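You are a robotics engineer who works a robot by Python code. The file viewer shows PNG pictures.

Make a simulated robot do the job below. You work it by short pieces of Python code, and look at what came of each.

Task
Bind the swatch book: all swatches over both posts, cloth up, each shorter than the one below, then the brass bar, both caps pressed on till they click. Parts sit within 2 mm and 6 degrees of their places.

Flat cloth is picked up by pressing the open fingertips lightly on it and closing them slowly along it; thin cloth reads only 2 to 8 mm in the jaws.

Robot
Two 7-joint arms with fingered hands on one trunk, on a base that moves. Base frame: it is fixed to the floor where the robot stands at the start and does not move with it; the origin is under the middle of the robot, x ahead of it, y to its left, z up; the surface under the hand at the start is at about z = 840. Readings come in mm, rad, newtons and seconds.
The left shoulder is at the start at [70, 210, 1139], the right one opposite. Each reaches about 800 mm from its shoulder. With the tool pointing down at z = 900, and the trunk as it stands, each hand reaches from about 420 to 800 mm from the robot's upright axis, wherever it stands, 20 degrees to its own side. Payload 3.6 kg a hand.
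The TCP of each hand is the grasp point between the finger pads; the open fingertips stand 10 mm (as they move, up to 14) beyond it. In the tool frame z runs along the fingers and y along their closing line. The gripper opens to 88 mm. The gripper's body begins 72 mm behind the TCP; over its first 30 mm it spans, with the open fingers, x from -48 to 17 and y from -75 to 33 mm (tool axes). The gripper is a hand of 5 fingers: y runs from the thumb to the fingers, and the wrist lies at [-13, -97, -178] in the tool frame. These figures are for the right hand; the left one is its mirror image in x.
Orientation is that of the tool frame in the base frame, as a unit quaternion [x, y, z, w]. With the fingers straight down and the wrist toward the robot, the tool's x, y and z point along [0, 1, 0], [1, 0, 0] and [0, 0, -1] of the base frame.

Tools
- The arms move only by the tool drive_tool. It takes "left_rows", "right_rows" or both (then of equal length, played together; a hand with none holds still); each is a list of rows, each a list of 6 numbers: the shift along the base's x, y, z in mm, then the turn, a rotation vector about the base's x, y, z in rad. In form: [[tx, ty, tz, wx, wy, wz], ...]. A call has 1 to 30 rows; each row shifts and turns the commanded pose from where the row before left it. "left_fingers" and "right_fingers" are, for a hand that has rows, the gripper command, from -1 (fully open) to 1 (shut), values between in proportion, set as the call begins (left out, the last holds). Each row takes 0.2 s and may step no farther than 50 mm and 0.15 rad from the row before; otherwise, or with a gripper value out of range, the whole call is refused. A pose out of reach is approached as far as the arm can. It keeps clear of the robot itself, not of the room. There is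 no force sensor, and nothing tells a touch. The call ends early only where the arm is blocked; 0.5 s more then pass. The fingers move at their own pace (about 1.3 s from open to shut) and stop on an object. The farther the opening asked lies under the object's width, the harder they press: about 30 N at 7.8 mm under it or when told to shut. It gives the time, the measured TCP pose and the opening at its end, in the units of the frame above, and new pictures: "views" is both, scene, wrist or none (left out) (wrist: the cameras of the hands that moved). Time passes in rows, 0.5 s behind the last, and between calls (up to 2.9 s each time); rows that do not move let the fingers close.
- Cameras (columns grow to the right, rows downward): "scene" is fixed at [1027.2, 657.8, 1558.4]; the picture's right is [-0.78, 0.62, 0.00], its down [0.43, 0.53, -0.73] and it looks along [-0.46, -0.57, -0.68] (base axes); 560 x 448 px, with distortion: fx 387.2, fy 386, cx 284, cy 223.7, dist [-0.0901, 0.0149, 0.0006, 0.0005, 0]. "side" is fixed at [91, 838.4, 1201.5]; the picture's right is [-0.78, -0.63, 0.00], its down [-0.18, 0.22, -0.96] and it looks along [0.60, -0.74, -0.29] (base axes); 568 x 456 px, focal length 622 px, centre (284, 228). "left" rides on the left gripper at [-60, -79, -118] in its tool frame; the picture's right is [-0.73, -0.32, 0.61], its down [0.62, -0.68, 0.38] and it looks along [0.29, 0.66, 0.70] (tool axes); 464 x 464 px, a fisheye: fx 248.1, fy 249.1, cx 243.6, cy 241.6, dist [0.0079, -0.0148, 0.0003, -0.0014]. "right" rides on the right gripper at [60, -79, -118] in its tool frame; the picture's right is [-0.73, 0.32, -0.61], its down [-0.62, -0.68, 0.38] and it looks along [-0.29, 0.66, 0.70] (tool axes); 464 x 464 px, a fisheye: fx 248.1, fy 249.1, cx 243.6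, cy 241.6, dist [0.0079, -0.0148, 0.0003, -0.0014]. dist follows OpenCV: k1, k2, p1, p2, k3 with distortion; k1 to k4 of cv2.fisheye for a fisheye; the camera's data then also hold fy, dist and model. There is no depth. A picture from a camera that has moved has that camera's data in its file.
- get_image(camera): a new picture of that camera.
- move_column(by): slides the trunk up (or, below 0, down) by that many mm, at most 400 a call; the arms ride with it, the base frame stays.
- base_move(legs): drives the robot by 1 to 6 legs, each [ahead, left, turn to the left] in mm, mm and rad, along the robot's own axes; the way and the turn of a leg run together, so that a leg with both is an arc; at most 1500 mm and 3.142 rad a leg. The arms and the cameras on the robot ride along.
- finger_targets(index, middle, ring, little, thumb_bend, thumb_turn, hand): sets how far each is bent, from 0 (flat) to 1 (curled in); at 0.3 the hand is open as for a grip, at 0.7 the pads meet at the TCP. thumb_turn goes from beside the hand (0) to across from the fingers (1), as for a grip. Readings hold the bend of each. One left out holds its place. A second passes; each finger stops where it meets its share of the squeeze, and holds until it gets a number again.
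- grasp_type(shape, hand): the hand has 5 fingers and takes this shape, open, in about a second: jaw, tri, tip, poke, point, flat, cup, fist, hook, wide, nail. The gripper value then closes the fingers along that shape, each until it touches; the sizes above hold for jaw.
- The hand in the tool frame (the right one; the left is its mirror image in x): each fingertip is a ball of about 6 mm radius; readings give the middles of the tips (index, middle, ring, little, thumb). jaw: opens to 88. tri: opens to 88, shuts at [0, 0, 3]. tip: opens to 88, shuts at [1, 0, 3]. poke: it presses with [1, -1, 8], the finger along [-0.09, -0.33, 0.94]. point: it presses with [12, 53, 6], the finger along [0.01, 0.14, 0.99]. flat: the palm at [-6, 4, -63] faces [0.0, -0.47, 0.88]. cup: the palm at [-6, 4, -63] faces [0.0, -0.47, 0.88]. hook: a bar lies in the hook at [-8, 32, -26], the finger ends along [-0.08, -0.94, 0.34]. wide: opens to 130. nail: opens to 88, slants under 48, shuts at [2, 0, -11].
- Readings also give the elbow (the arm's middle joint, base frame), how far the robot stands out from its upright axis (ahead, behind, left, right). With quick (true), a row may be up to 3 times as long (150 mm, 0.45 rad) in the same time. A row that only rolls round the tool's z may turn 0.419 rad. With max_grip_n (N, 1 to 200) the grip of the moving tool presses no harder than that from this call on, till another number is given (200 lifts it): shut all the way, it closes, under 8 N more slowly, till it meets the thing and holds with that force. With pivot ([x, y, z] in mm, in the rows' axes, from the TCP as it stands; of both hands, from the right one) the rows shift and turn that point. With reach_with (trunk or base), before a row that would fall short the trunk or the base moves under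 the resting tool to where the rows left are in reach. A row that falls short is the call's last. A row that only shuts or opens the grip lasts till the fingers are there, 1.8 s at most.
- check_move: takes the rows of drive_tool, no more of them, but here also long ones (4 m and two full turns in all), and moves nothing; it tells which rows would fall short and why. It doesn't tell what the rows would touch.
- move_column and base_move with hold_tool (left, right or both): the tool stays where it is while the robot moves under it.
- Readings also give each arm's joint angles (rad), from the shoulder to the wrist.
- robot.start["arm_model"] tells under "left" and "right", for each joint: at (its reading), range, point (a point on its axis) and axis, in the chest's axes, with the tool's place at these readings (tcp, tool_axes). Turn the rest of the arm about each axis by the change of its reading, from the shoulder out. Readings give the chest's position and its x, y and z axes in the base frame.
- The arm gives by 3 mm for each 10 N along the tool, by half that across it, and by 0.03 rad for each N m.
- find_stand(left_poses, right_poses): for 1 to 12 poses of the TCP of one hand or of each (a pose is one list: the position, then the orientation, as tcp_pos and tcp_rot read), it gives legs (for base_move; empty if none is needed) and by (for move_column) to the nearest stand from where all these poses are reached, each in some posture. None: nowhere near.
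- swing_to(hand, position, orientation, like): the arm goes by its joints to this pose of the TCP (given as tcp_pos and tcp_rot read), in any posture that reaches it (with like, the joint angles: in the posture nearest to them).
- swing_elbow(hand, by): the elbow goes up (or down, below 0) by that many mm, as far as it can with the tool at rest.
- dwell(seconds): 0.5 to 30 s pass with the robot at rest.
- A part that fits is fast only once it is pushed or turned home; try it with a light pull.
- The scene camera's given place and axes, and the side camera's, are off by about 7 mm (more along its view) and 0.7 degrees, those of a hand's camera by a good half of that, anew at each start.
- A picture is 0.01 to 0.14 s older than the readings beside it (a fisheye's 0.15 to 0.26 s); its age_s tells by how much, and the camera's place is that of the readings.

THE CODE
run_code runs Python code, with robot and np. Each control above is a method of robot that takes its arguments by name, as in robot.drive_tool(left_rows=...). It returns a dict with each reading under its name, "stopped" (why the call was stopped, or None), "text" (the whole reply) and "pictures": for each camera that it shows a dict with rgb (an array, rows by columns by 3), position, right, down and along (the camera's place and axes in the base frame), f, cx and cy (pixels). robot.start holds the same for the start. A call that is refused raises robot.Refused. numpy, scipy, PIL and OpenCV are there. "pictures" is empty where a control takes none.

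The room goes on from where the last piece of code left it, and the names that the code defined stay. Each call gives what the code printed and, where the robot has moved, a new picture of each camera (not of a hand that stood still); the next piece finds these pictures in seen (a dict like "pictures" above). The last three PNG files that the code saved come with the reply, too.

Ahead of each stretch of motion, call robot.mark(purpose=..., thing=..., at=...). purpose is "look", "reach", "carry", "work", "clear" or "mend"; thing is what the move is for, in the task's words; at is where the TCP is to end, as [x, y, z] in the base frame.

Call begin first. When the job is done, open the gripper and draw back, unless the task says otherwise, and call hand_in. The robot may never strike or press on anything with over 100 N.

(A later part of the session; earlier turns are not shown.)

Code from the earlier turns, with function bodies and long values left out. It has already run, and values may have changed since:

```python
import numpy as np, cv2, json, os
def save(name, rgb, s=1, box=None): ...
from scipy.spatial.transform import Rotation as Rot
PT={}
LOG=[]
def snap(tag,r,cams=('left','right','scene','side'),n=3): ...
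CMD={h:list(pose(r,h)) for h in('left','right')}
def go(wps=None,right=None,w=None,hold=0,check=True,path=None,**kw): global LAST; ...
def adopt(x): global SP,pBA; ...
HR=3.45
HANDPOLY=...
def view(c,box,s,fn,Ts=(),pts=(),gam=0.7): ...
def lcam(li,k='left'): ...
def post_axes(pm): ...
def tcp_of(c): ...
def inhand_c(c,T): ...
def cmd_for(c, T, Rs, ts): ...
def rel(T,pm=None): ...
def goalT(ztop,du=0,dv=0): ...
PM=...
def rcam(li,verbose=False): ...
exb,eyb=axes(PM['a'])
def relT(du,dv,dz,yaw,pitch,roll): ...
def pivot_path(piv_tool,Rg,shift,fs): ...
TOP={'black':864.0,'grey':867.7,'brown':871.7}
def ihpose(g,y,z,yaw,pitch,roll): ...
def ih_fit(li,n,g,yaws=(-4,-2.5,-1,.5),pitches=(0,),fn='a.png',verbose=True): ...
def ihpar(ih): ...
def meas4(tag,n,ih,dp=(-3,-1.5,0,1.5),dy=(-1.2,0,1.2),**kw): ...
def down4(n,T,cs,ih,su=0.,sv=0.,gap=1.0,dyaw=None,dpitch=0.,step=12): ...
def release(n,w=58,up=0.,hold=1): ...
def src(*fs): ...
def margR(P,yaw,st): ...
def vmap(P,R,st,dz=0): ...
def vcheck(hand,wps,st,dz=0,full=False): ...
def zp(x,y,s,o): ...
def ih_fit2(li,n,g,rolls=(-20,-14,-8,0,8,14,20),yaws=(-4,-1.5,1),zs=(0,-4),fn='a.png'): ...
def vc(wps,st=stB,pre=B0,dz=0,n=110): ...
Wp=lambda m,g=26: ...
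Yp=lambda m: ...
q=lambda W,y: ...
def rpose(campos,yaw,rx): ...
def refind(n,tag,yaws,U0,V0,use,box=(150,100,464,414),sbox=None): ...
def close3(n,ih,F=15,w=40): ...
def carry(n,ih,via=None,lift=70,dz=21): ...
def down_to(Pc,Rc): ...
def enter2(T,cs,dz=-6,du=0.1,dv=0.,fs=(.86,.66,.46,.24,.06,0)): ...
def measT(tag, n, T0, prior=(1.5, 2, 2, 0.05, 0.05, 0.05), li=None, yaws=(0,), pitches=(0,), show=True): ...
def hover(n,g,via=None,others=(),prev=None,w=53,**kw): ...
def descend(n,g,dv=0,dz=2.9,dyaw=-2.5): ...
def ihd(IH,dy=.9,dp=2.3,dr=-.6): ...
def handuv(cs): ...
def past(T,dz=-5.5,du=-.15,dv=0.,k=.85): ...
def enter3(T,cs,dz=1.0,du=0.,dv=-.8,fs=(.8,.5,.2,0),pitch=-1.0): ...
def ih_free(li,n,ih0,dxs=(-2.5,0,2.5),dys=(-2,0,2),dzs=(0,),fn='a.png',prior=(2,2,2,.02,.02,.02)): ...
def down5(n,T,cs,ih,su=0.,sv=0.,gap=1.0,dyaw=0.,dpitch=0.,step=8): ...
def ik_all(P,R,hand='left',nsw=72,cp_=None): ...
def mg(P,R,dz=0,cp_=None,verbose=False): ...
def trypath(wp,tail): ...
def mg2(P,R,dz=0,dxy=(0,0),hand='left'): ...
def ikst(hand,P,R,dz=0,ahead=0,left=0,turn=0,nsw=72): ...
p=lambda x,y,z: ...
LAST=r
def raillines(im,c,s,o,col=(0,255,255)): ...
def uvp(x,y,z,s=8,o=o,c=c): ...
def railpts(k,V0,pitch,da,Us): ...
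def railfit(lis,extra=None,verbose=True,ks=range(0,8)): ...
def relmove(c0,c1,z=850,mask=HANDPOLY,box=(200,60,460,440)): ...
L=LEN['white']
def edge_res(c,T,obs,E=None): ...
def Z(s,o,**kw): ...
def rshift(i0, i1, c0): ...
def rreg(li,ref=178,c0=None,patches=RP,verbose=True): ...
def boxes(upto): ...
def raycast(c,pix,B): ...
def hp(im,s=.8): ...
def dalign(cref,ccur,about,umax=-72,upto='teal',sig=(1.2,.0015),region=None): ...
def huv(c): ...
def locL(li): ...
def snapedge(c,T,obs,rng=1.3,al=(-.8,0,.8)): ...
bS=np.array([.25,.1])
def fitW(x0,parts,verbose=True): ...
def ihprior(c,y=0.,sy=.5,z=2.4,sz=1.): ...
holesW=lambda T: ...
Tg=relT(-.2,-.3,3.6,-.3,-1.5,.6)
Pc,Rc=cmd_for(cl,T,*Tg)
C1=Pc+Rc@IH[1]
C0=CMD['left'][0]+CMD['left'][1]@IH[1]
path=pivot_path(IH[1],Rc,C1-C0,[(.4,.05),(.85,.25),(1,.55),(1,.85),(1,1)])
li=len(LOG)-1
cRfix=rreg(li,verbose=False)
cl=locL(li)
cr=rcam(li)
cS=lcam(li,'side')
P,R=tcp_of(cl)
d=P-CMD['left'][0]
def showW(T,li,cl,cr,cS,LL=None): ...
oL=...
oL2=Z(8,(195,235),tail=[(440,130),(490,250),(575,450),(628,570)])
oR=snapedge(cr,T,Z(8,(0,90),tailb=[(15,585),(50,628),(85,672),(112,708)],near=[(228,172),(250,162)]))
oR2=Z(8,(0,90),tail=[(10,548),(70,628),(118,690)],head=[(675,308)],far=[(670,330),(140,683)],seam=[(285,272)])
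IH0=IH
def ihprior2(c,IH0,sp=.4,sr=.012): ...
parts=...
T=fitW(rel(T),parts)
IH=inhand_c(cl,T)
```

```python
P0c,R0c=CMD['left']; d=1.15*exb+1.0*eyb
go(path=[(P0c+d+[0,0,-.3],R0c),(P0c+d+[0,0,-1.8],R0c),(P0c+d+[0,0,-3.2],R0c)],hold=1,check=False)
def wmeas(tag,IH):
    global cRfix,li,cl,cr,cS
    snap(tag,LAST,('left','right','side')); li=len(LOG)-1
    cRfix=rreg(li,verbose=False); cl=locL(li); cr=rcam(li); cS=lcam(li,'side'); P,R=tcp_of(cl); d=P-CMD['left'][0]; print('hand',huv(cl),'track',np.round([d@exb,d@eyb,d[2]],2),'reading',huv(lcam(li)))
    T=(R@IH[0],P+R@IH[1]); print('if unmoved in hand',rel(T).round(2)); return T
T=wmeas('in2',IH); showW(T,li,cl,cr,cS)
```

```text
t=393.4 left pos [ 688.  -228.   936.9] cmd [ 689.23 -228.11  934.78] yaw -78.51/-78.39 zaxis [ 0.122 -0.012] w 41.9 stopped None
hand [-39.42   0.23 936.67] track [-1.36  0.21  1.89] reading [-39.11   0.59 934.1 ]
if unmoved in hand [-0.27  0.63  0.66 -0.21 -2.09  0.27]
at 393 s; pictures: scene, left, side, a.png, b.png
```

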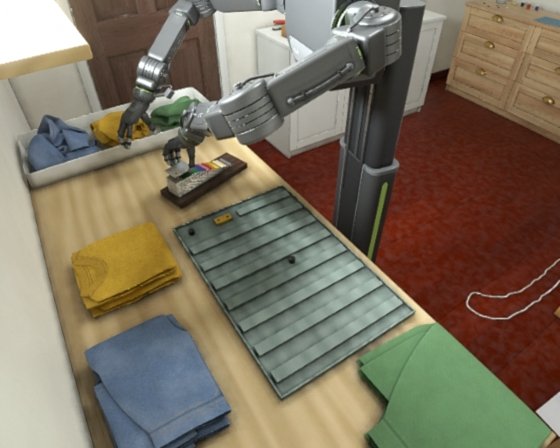

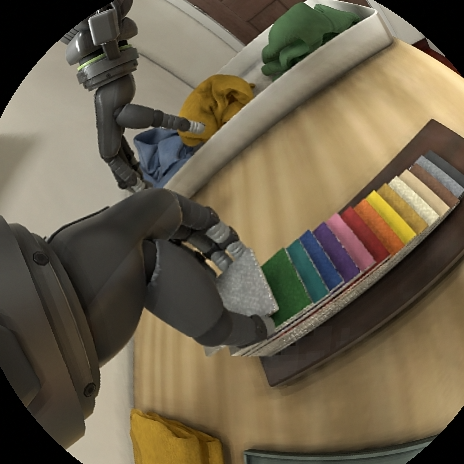

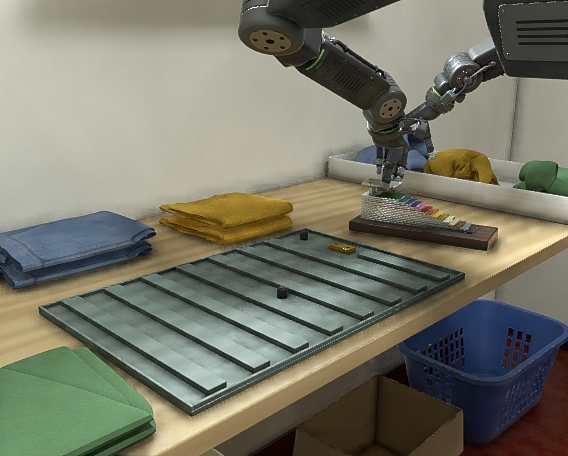

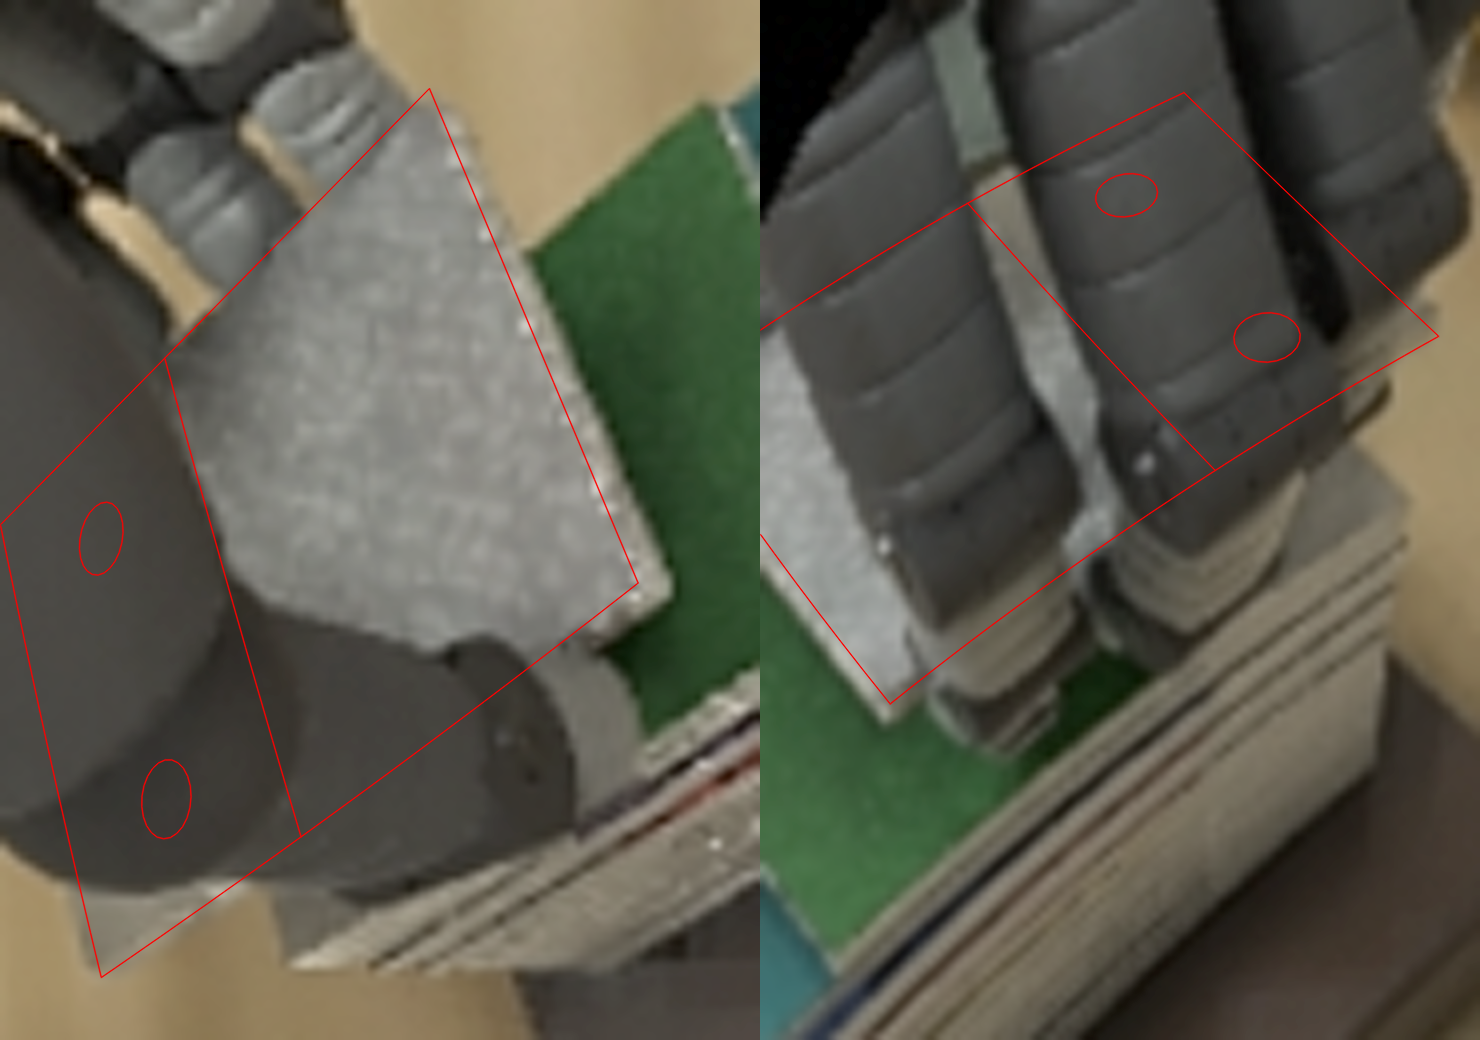

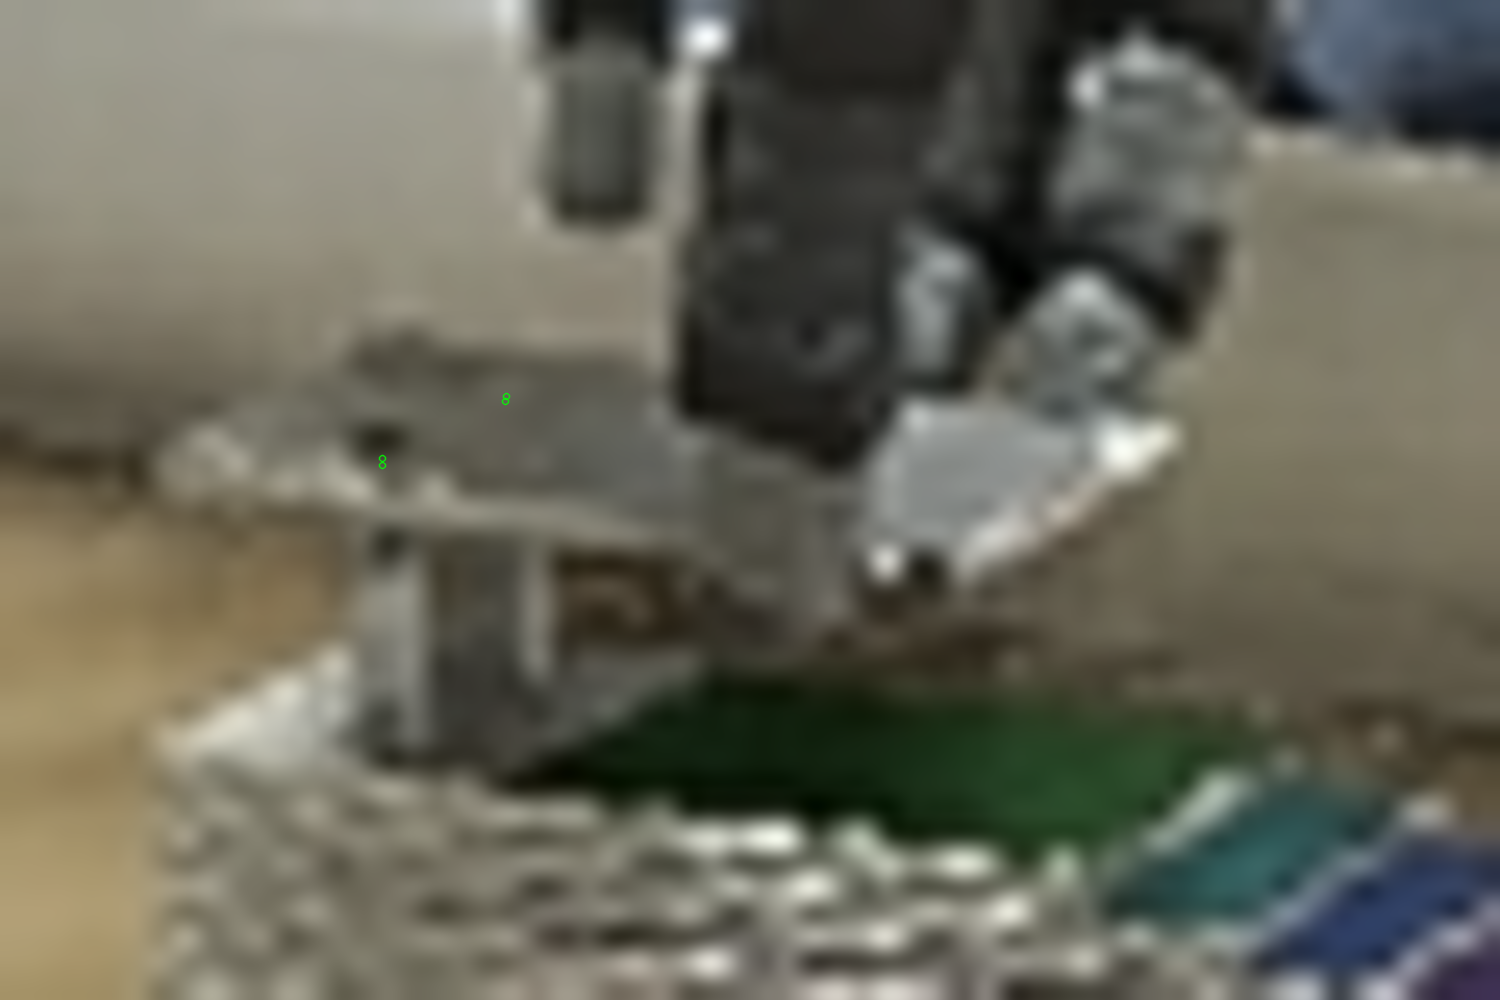

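```python
oL=snapedge(cl,T,Z(8,(195,235),far=[(185,340),(208,318)],tailb=[(570,350),(600,420),(630,490),(658,548)],nearb=[(650,612),(625,628),(150,950),(185,925)],head=[(77,915),(87,945)]))
oL2=Z(8,(195,235),tail=[(442,130),(490,250),(575,450),(630,570)])
oR=snapedge(cr,T,Z(8,(0,90),tailb=[(15,588),(50,630),(85,675),(112,710)],near=[(225,182),(245,172)]))
oR2=Z(8,(0,90),tail=[(10,548),(70,632),(122,695)],head=[(668,310)],far=[(660,340),(145,687)],seam=[(278,290)])
parts=[lambda T:edge_res(cl,T,oL)/.45,lambda T:edge_res(cl,T,oL2)/.9,lambda T:edge_res(cr,T,oR)/.4,lambda T:edge_res(cr,T,oR2)/.9,lambda T:(cS.proj(holesW(T))[:1]+bS-zp(378,438,25,(355,165))).ravel()/.3,ihprior2(cl,IH,1.,.03)]
T=fitW(rel(T),parts); IH2=inhand_c(cl,T); print(IH2[1].round(2),ihpar(IH2).round(2)); print(LAST['left_fingertips'])
```

```text
rel [-0.54  0.85  2.03 -0.42 -0.78  0.71] sig [0.16 0.23 0.23 0.28 0.37 0.44]
    [ 1.2 -0.  -0.4  0.3  0.6  1.   0.5  0.2 -1.8 -2.9  0.8  0.5]
    [-1.1 -1.3 -1.  -0.3]
    [ 1.3 -0.2 -0.2 -0.3  0.5  0.7]
    [-0.4 -0.2 -0.5 -0.7 -0.6 -0.1  1.2]
    [1.7 0.7]
    [-0.1 -0.2 -0.7  0.2  0.8  0.2]
[38.49 -0.09  5.69] [ 1.23  7.39 -2.61]
[[-4.9, 26.0, 3.3], [8.2, 27.0, 3.9], [23.7, 24.8, -1.6], [35.2, 22.3, -9.8], [-0.8, -30.1, 2.1]]
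at 393 s; pictures: none, as the robot has not moved
```

```python
P0c,R0c=CMD['left']; d=.35*exb-.8*eyb
go(path=[(P0c+d+[0,0,-.5],R0c),(P0c+d+[0,0,-2.3],R0c),(P0c+d+[0,0,-4.5],R0c),(P0c+d+[0,0,-6.5],R0c)],hold=1,check=False)
T=wmeas('in3',IH); showW(T,li,cl,cr,cS)
```

```text
t=394.6 left pos [ 688.4 -230.2  930.1] cmd [ 689.72 -228.83  928.28] yaw -78.51/-78.39 zaxis [ 0.122 -0.012] w 41.9 stopped None
hand [-39.26  -1.54 929.89] track [-1.55 -0.76  1.61] reading [-38.37  -0.43 930.5 ]
if unmoved in hand [-0.1  -1.11 -6.06 -0.16 -2.    0.31]
at 395 s; pictures: scene, left, side, a.png, b.png
```

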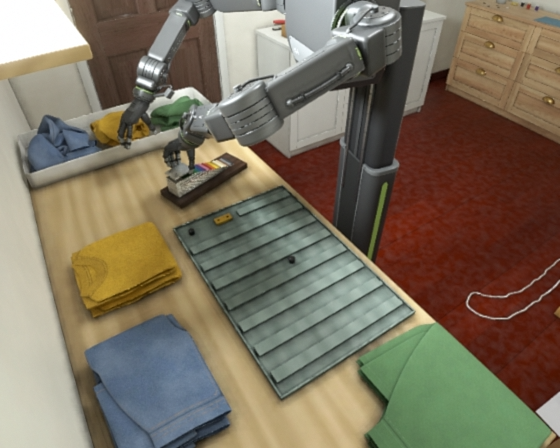

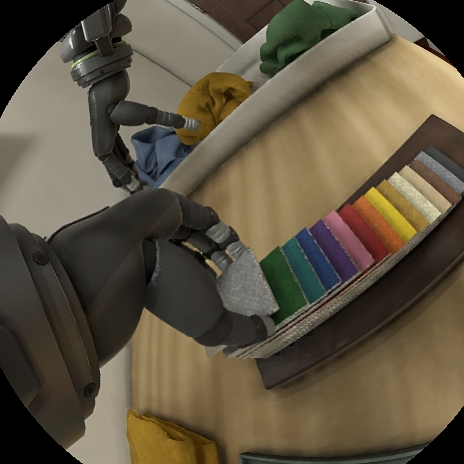

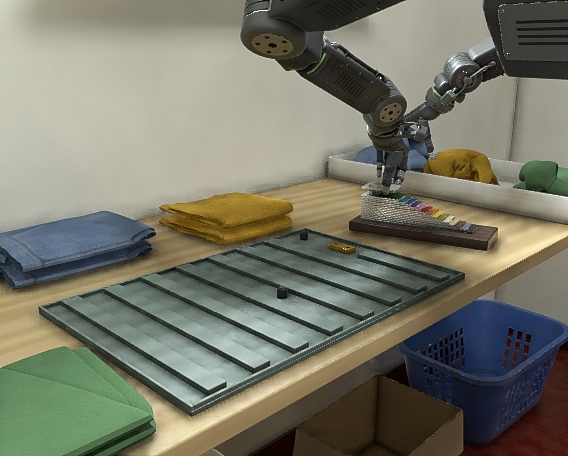

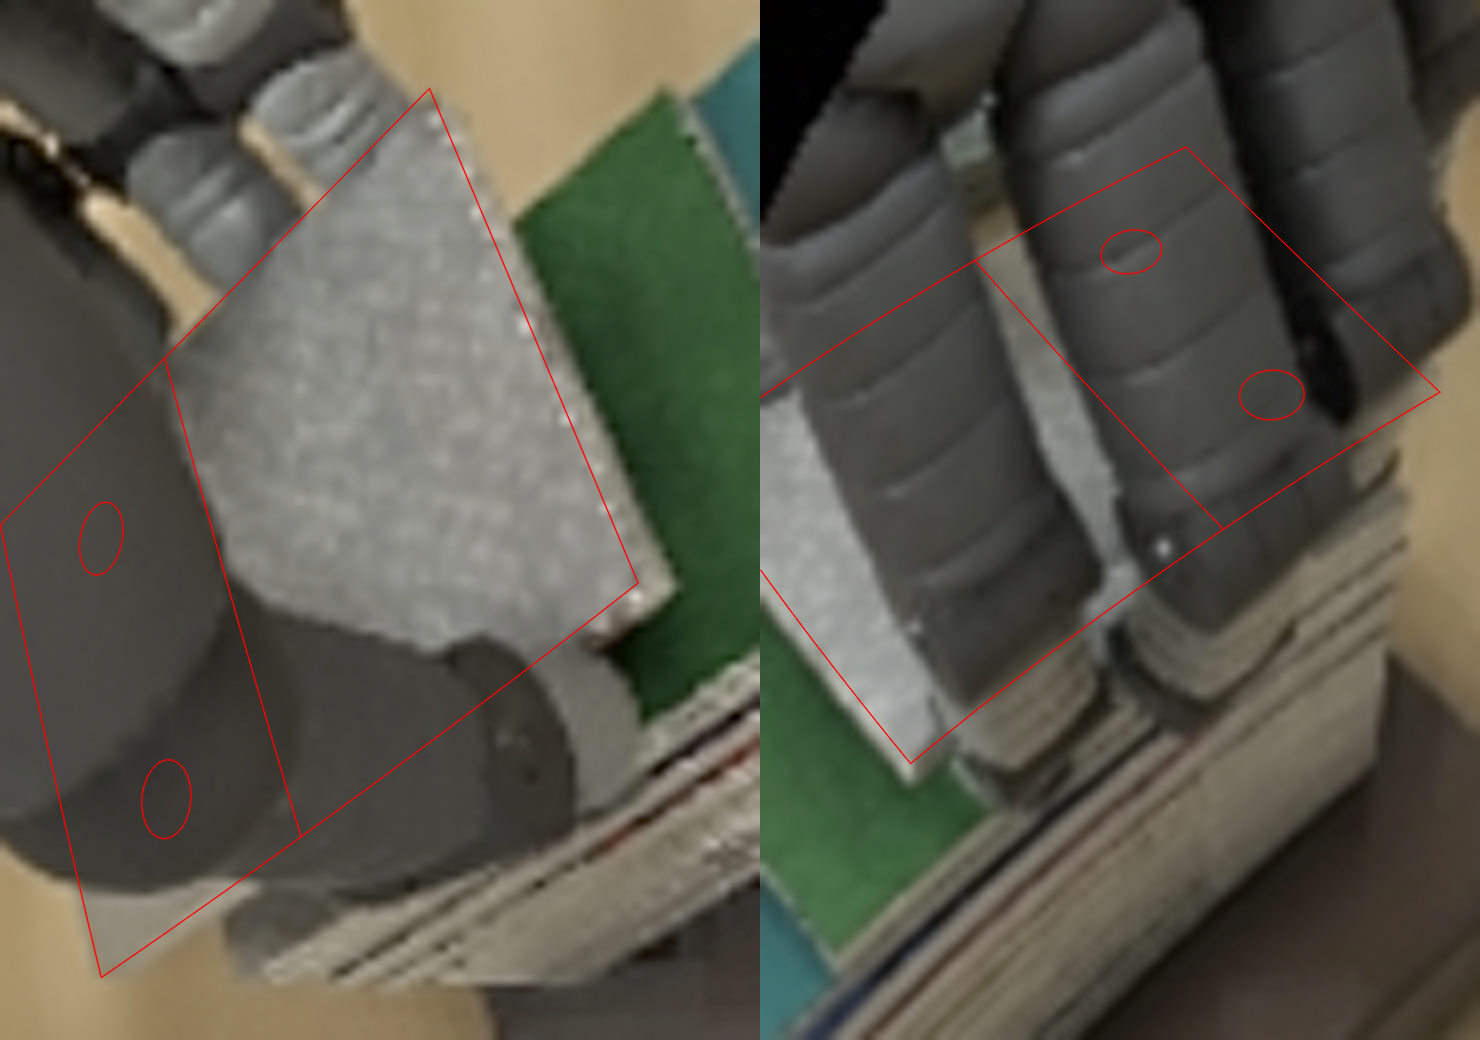

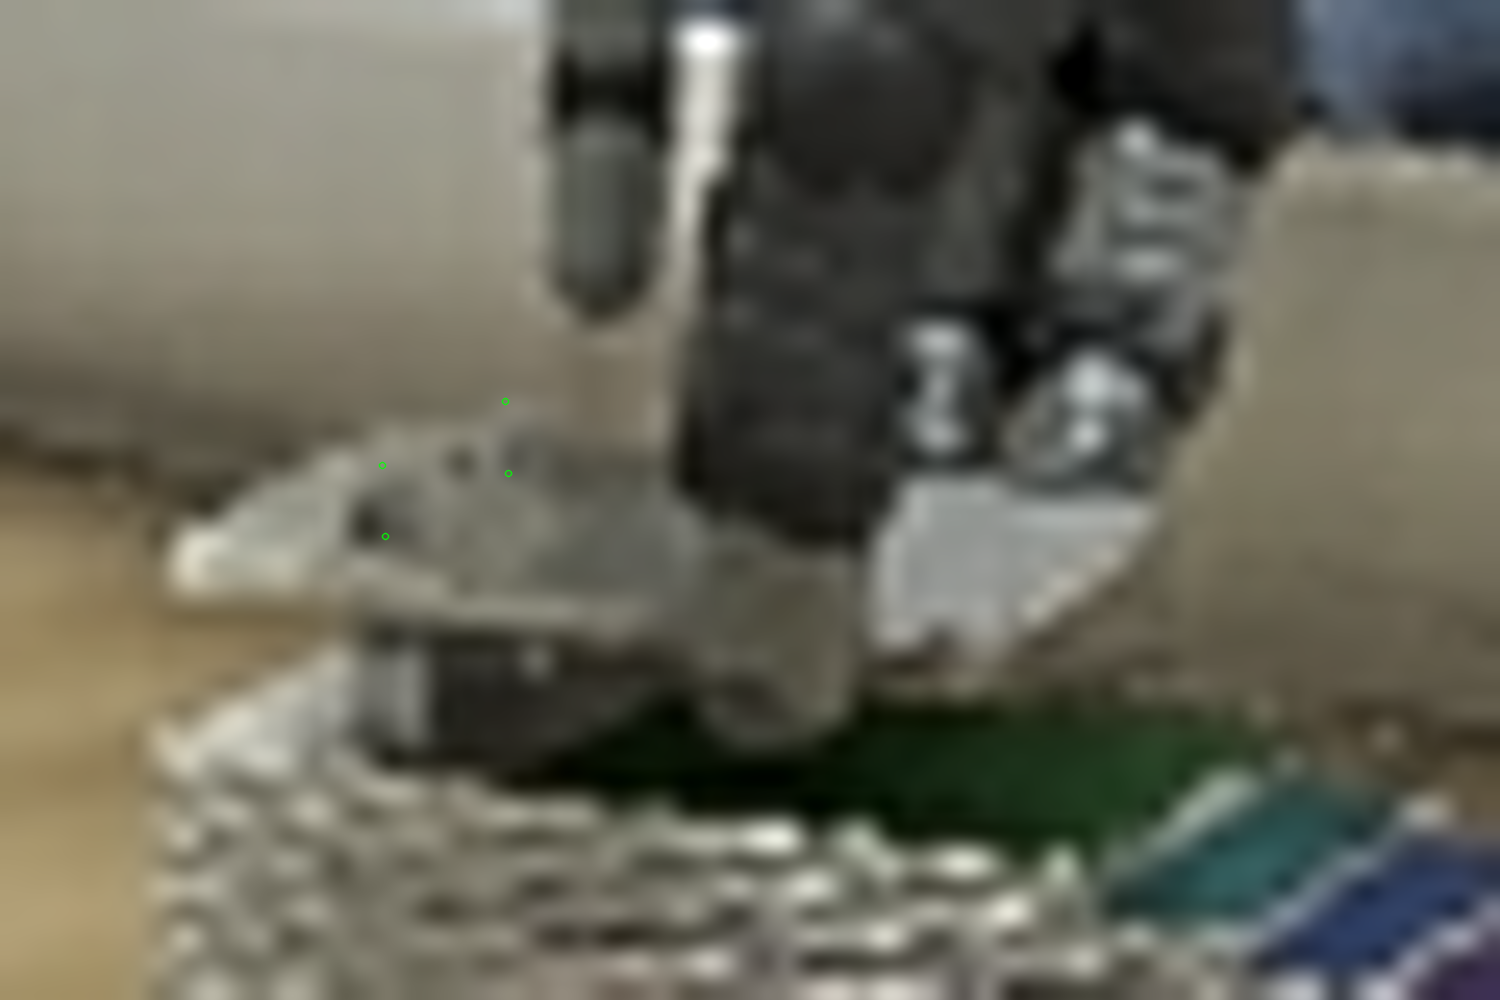

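```python
P0c,R0c=CMD['left']; d=.6*eyb
go(path=[(P0c+d+[0,0,-2],R0c),(P0c+d+[0,0,-5.5],R0c),(P0c+d+[0,0,-7.5],R0c)],hold=1,check=False)
release('white',up=0,hold=2); li=len(LOG)-1; TOP['white']=914.2
cRfix=rreg(li,verbose=False); cl=locL(li); cr=rcam(li); cS=lcam(li,'side'); print(huv(cl)); showW(goalT(914.2),li,cl,cr,cS)
```

```text
t=395.6 left pos [ 687.1 -227.8  920.5] cmd [ 689.61 -228.24  920.78] yaw -78.61/-78.39 zaxis [ 0.121 -0.01 ] w 41.9 stopped None
t=397.2 left pos [ 687.2 -227.3  920.3] cmd [ 689.61 -228.24  920.78] yaw -78.62/-78.39 zaxis [ 0.124 -0.012] w 57.4 stopped None
[-39.23  -0.01 921.52]
at 397 s; pictures: scene, left, side, a.png, b.png
```

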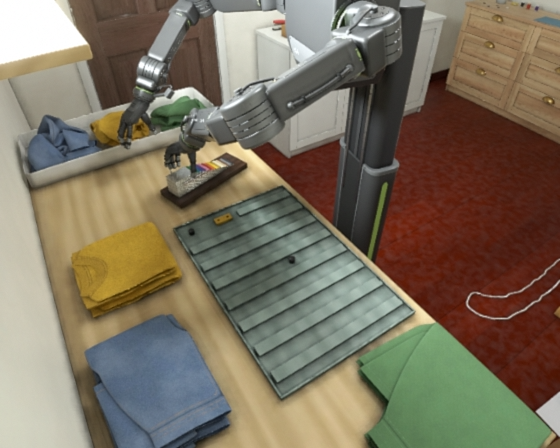

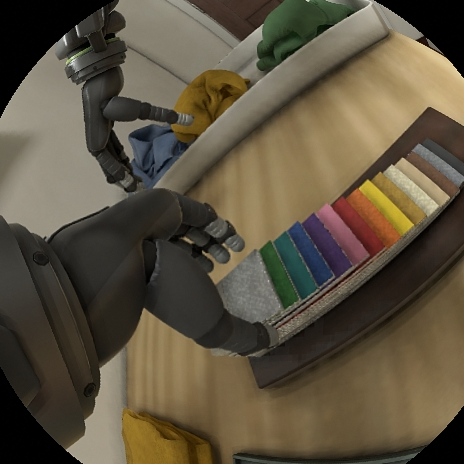

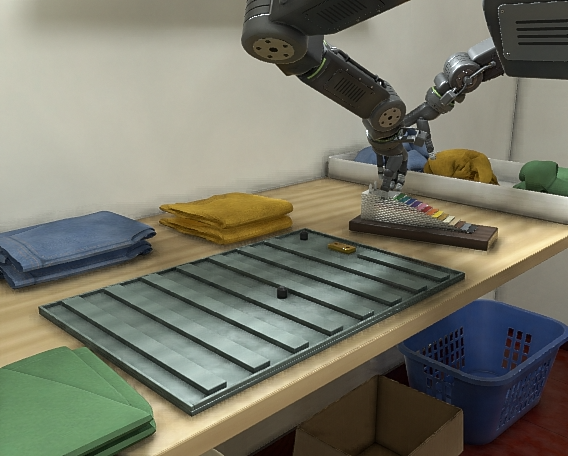

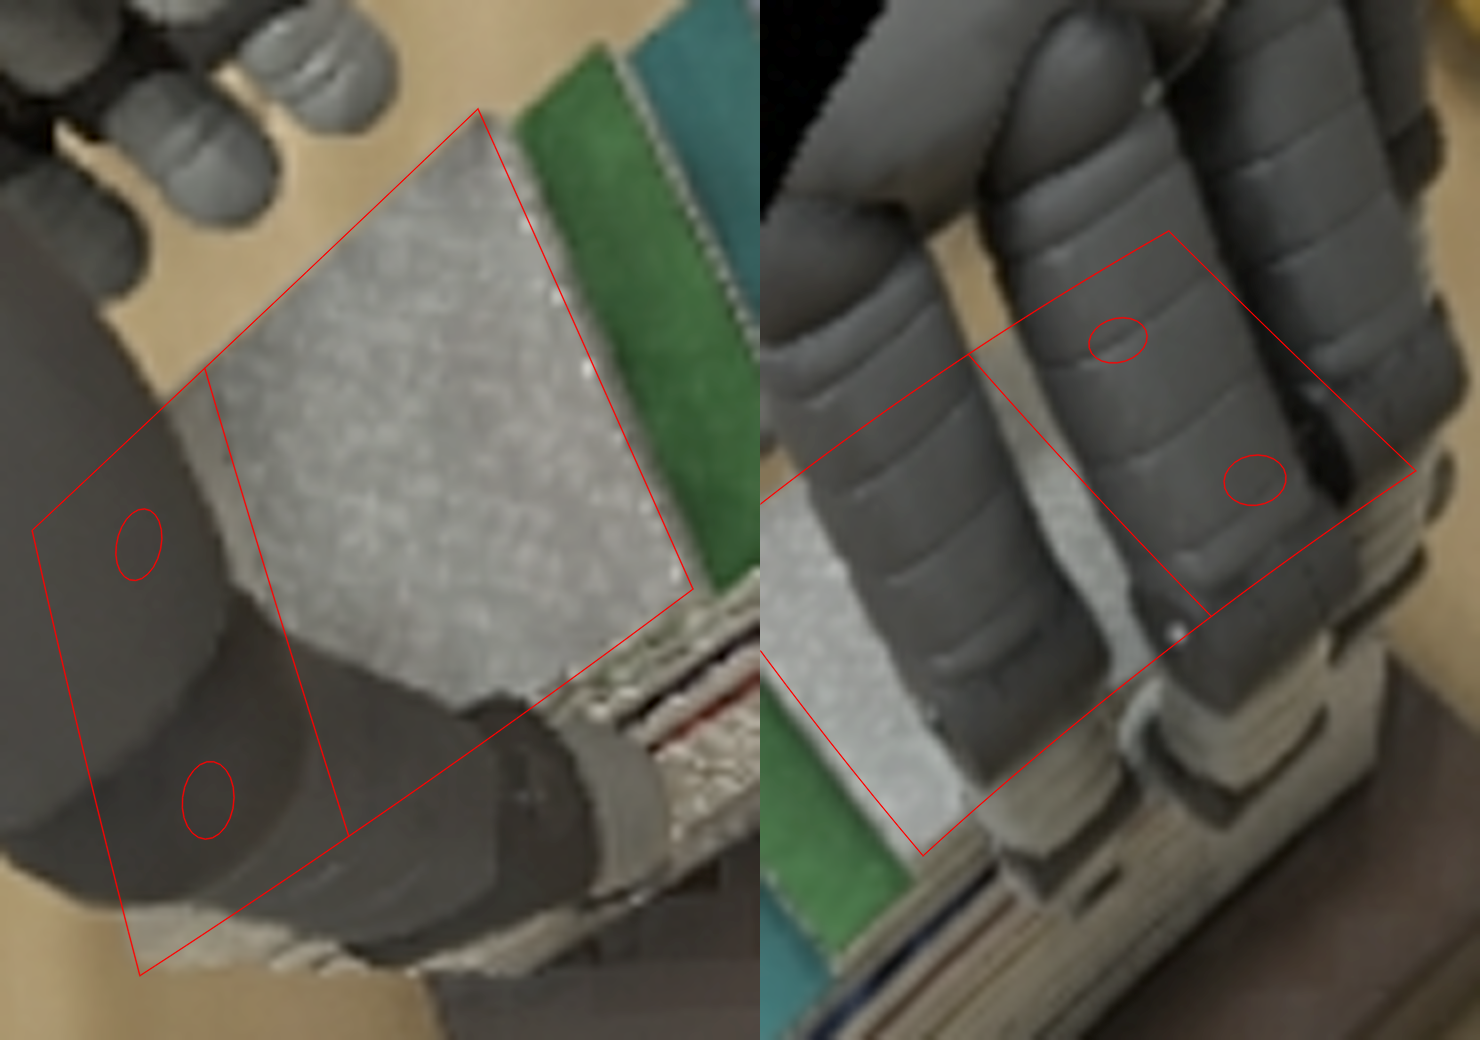

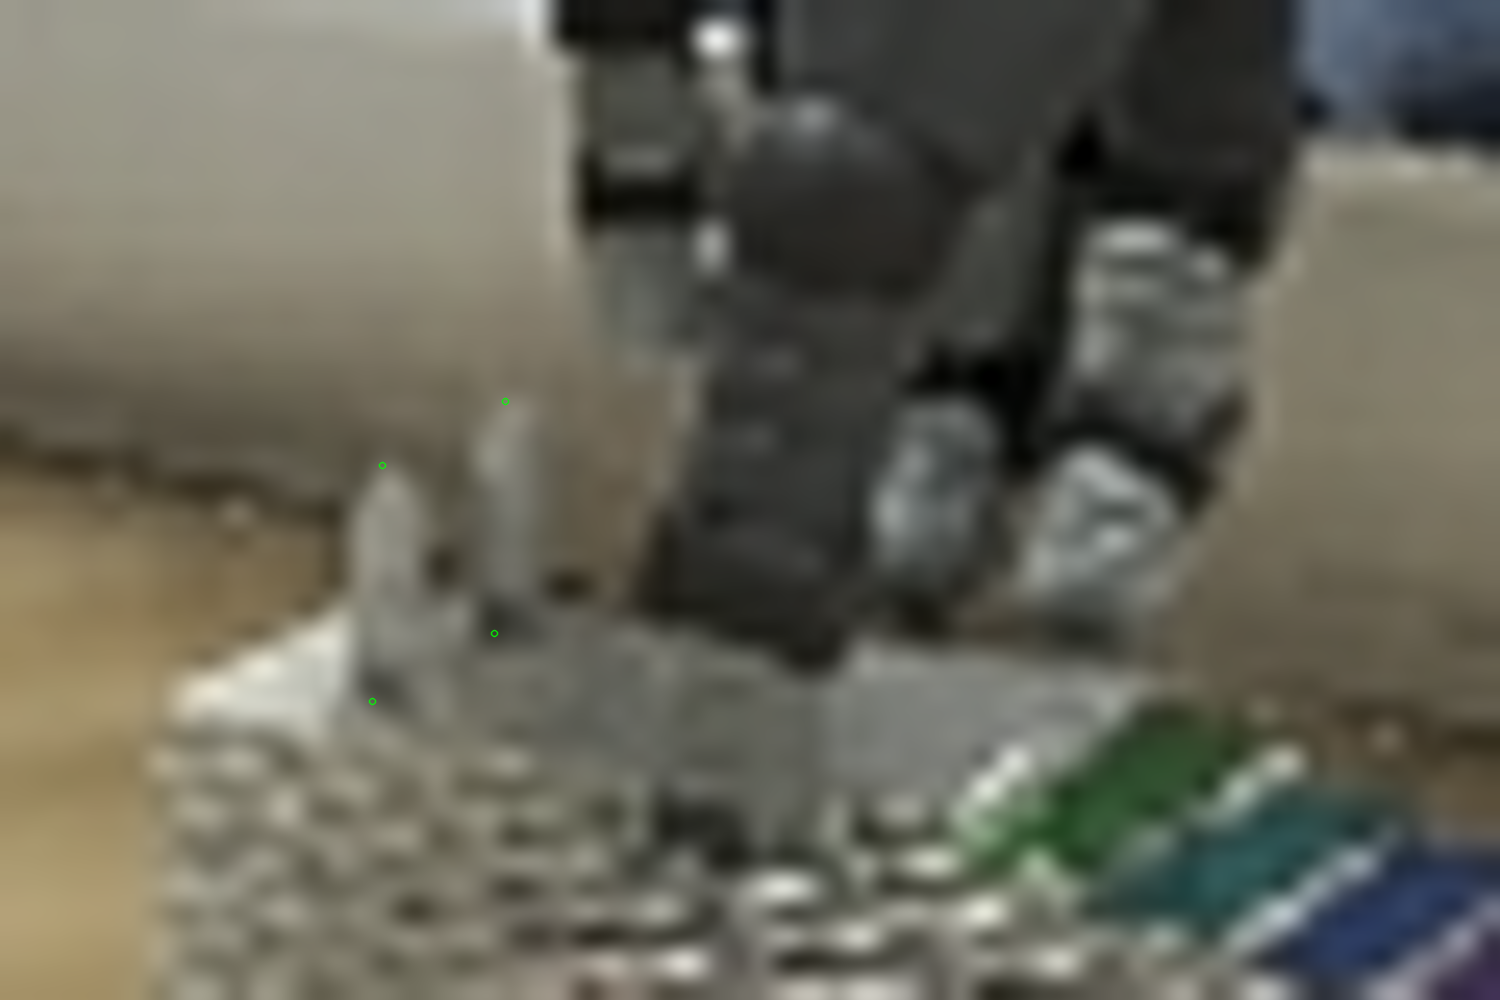

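```python
print(PT, SP, HR)
def bestviews(c0,lo=0,N=8,half=40,s=6,fn='a.png',skip=()):
    cands=[]
    for i,l in enumerate(LOG):
        if i<lo or i in skip or 'left' not in l[2]: continue
        c=lcam(i); uv=c.proj(c0[None])[0]; d=np.linalg.norm(c.pos-c0); fw=c.ray(np.array([[c.cx,c.cy]]))[0]
        if 5<uv[0]<459 and 5<uv[1]<459 and (c0-c.pos)@fw>0 and np.hypot(*(uv-[c.cx,c.cy]))<255 and not HANDPOLY.contains_points(uv[None])[0]:
            if all(np.linalg.norm(c.pos-x[4])>8 for x in cands): cands.append((round(d),i,l[0],uv.round(0),c.pos))
    cands.sort(key=lambda x:x[0]); ims=[]
    for d,i,t,uv,_ in cands[:N]:
        x0,y0=int(np.clip(uv[0]-half,0,464-2*half)),int(np.clip(uv[1]-half,0,464-2*half))
        im=view(lcam(i),(x0,y0,x0+2*half,y0+2*half),s,None,gam=.6); cv2.putText(im,f'{i} {t} d{d} o{x0},{y0}',(5,20),0,.6,(255,255,0),2); ims.append(im); print(i,t,d,(x0,y0))
    while len(ims)<N: ims.append(np.zeros_like(ims[0]))
    save(fn,np.concatenate([np.concatenate(ims[:N//2],1),np.concatenate(ims[N//2:],1)],0))
bestviews(np.array([680.7,-47,852.]),fn='a.png')
bestviews(np.array([772.9,-56,854.]),half=20,s=12,fn='b.png')
bestviews(np.array([644.9,194.3,854.]),half=20,s=12,fn='c.png')
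```

```text
{'Ltop': array([ 723.122, -207.909,  934.413]), 'Lbase': array([ 724.307, -209.211,  861.19 ]), 'Rtop': array([ 728.479, -234.618,  934.166]), 'Rbase': array([ 729.706, -237.095,  861.484]), 'bFL': array([ 745.077, -168.039,  859.005]), 'bFR': array([ 760.941, -264.068,  860.235]), 'bFLb': array([ 745.605, -169.48 ,  842.532]), 'cap1': array([772.863, -56.013, 852.514]), 'cap2': array([644.905, 194.303, 855.654]), 'trayFR': array([ 804.374, -100.526,  850.082]), 'trayNL': array([511.628, 467.494, 848.653]), 'bNL': array([ 480.77 , -219.241,  858.258]), 'bNR': array([ 499.933, -315.174,  857.798])} 27.17408889858613 3.45
22 grey_slid 186 (384, 100)
113 at_orange 188 (384, 81)
169 at_teal 193 (232, 140)
112 hover_orange 205 (384, 97)
168 hover_teal 210 (244, 150)
81 at_mustard 238 (220, 95)
80 hover_mustard 249 (233, 107)
75 press_mustard 273 (179, 124)
23 at_grey3 211 (389, 78)
26 lift_grey3 223 (394, 94)
22 grey_slid 239 (338, 72)
119 stB 348 (197, 396)
98 at_yellow2 366 (164, 121)
95 push_yellow 379 (114, 158)
97 at_yellow 391 (127, 163)
161 at_blue 431 (148, 121)
75 press_mustard 133 (419, 309)
76 drag_mustard 133 (400, 278)
79 push_mustard 145 (387, 401)
4 at_black 149 (230, 338)
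94 press_yellow 152 (309, 221)
74 hover_mustard 153 (414, 307)
95 push_yellow 159 (291, 198)
97 at_yellow 159 (286, 190)
at 397 s; pictures: a.png, b.png, c.png
```

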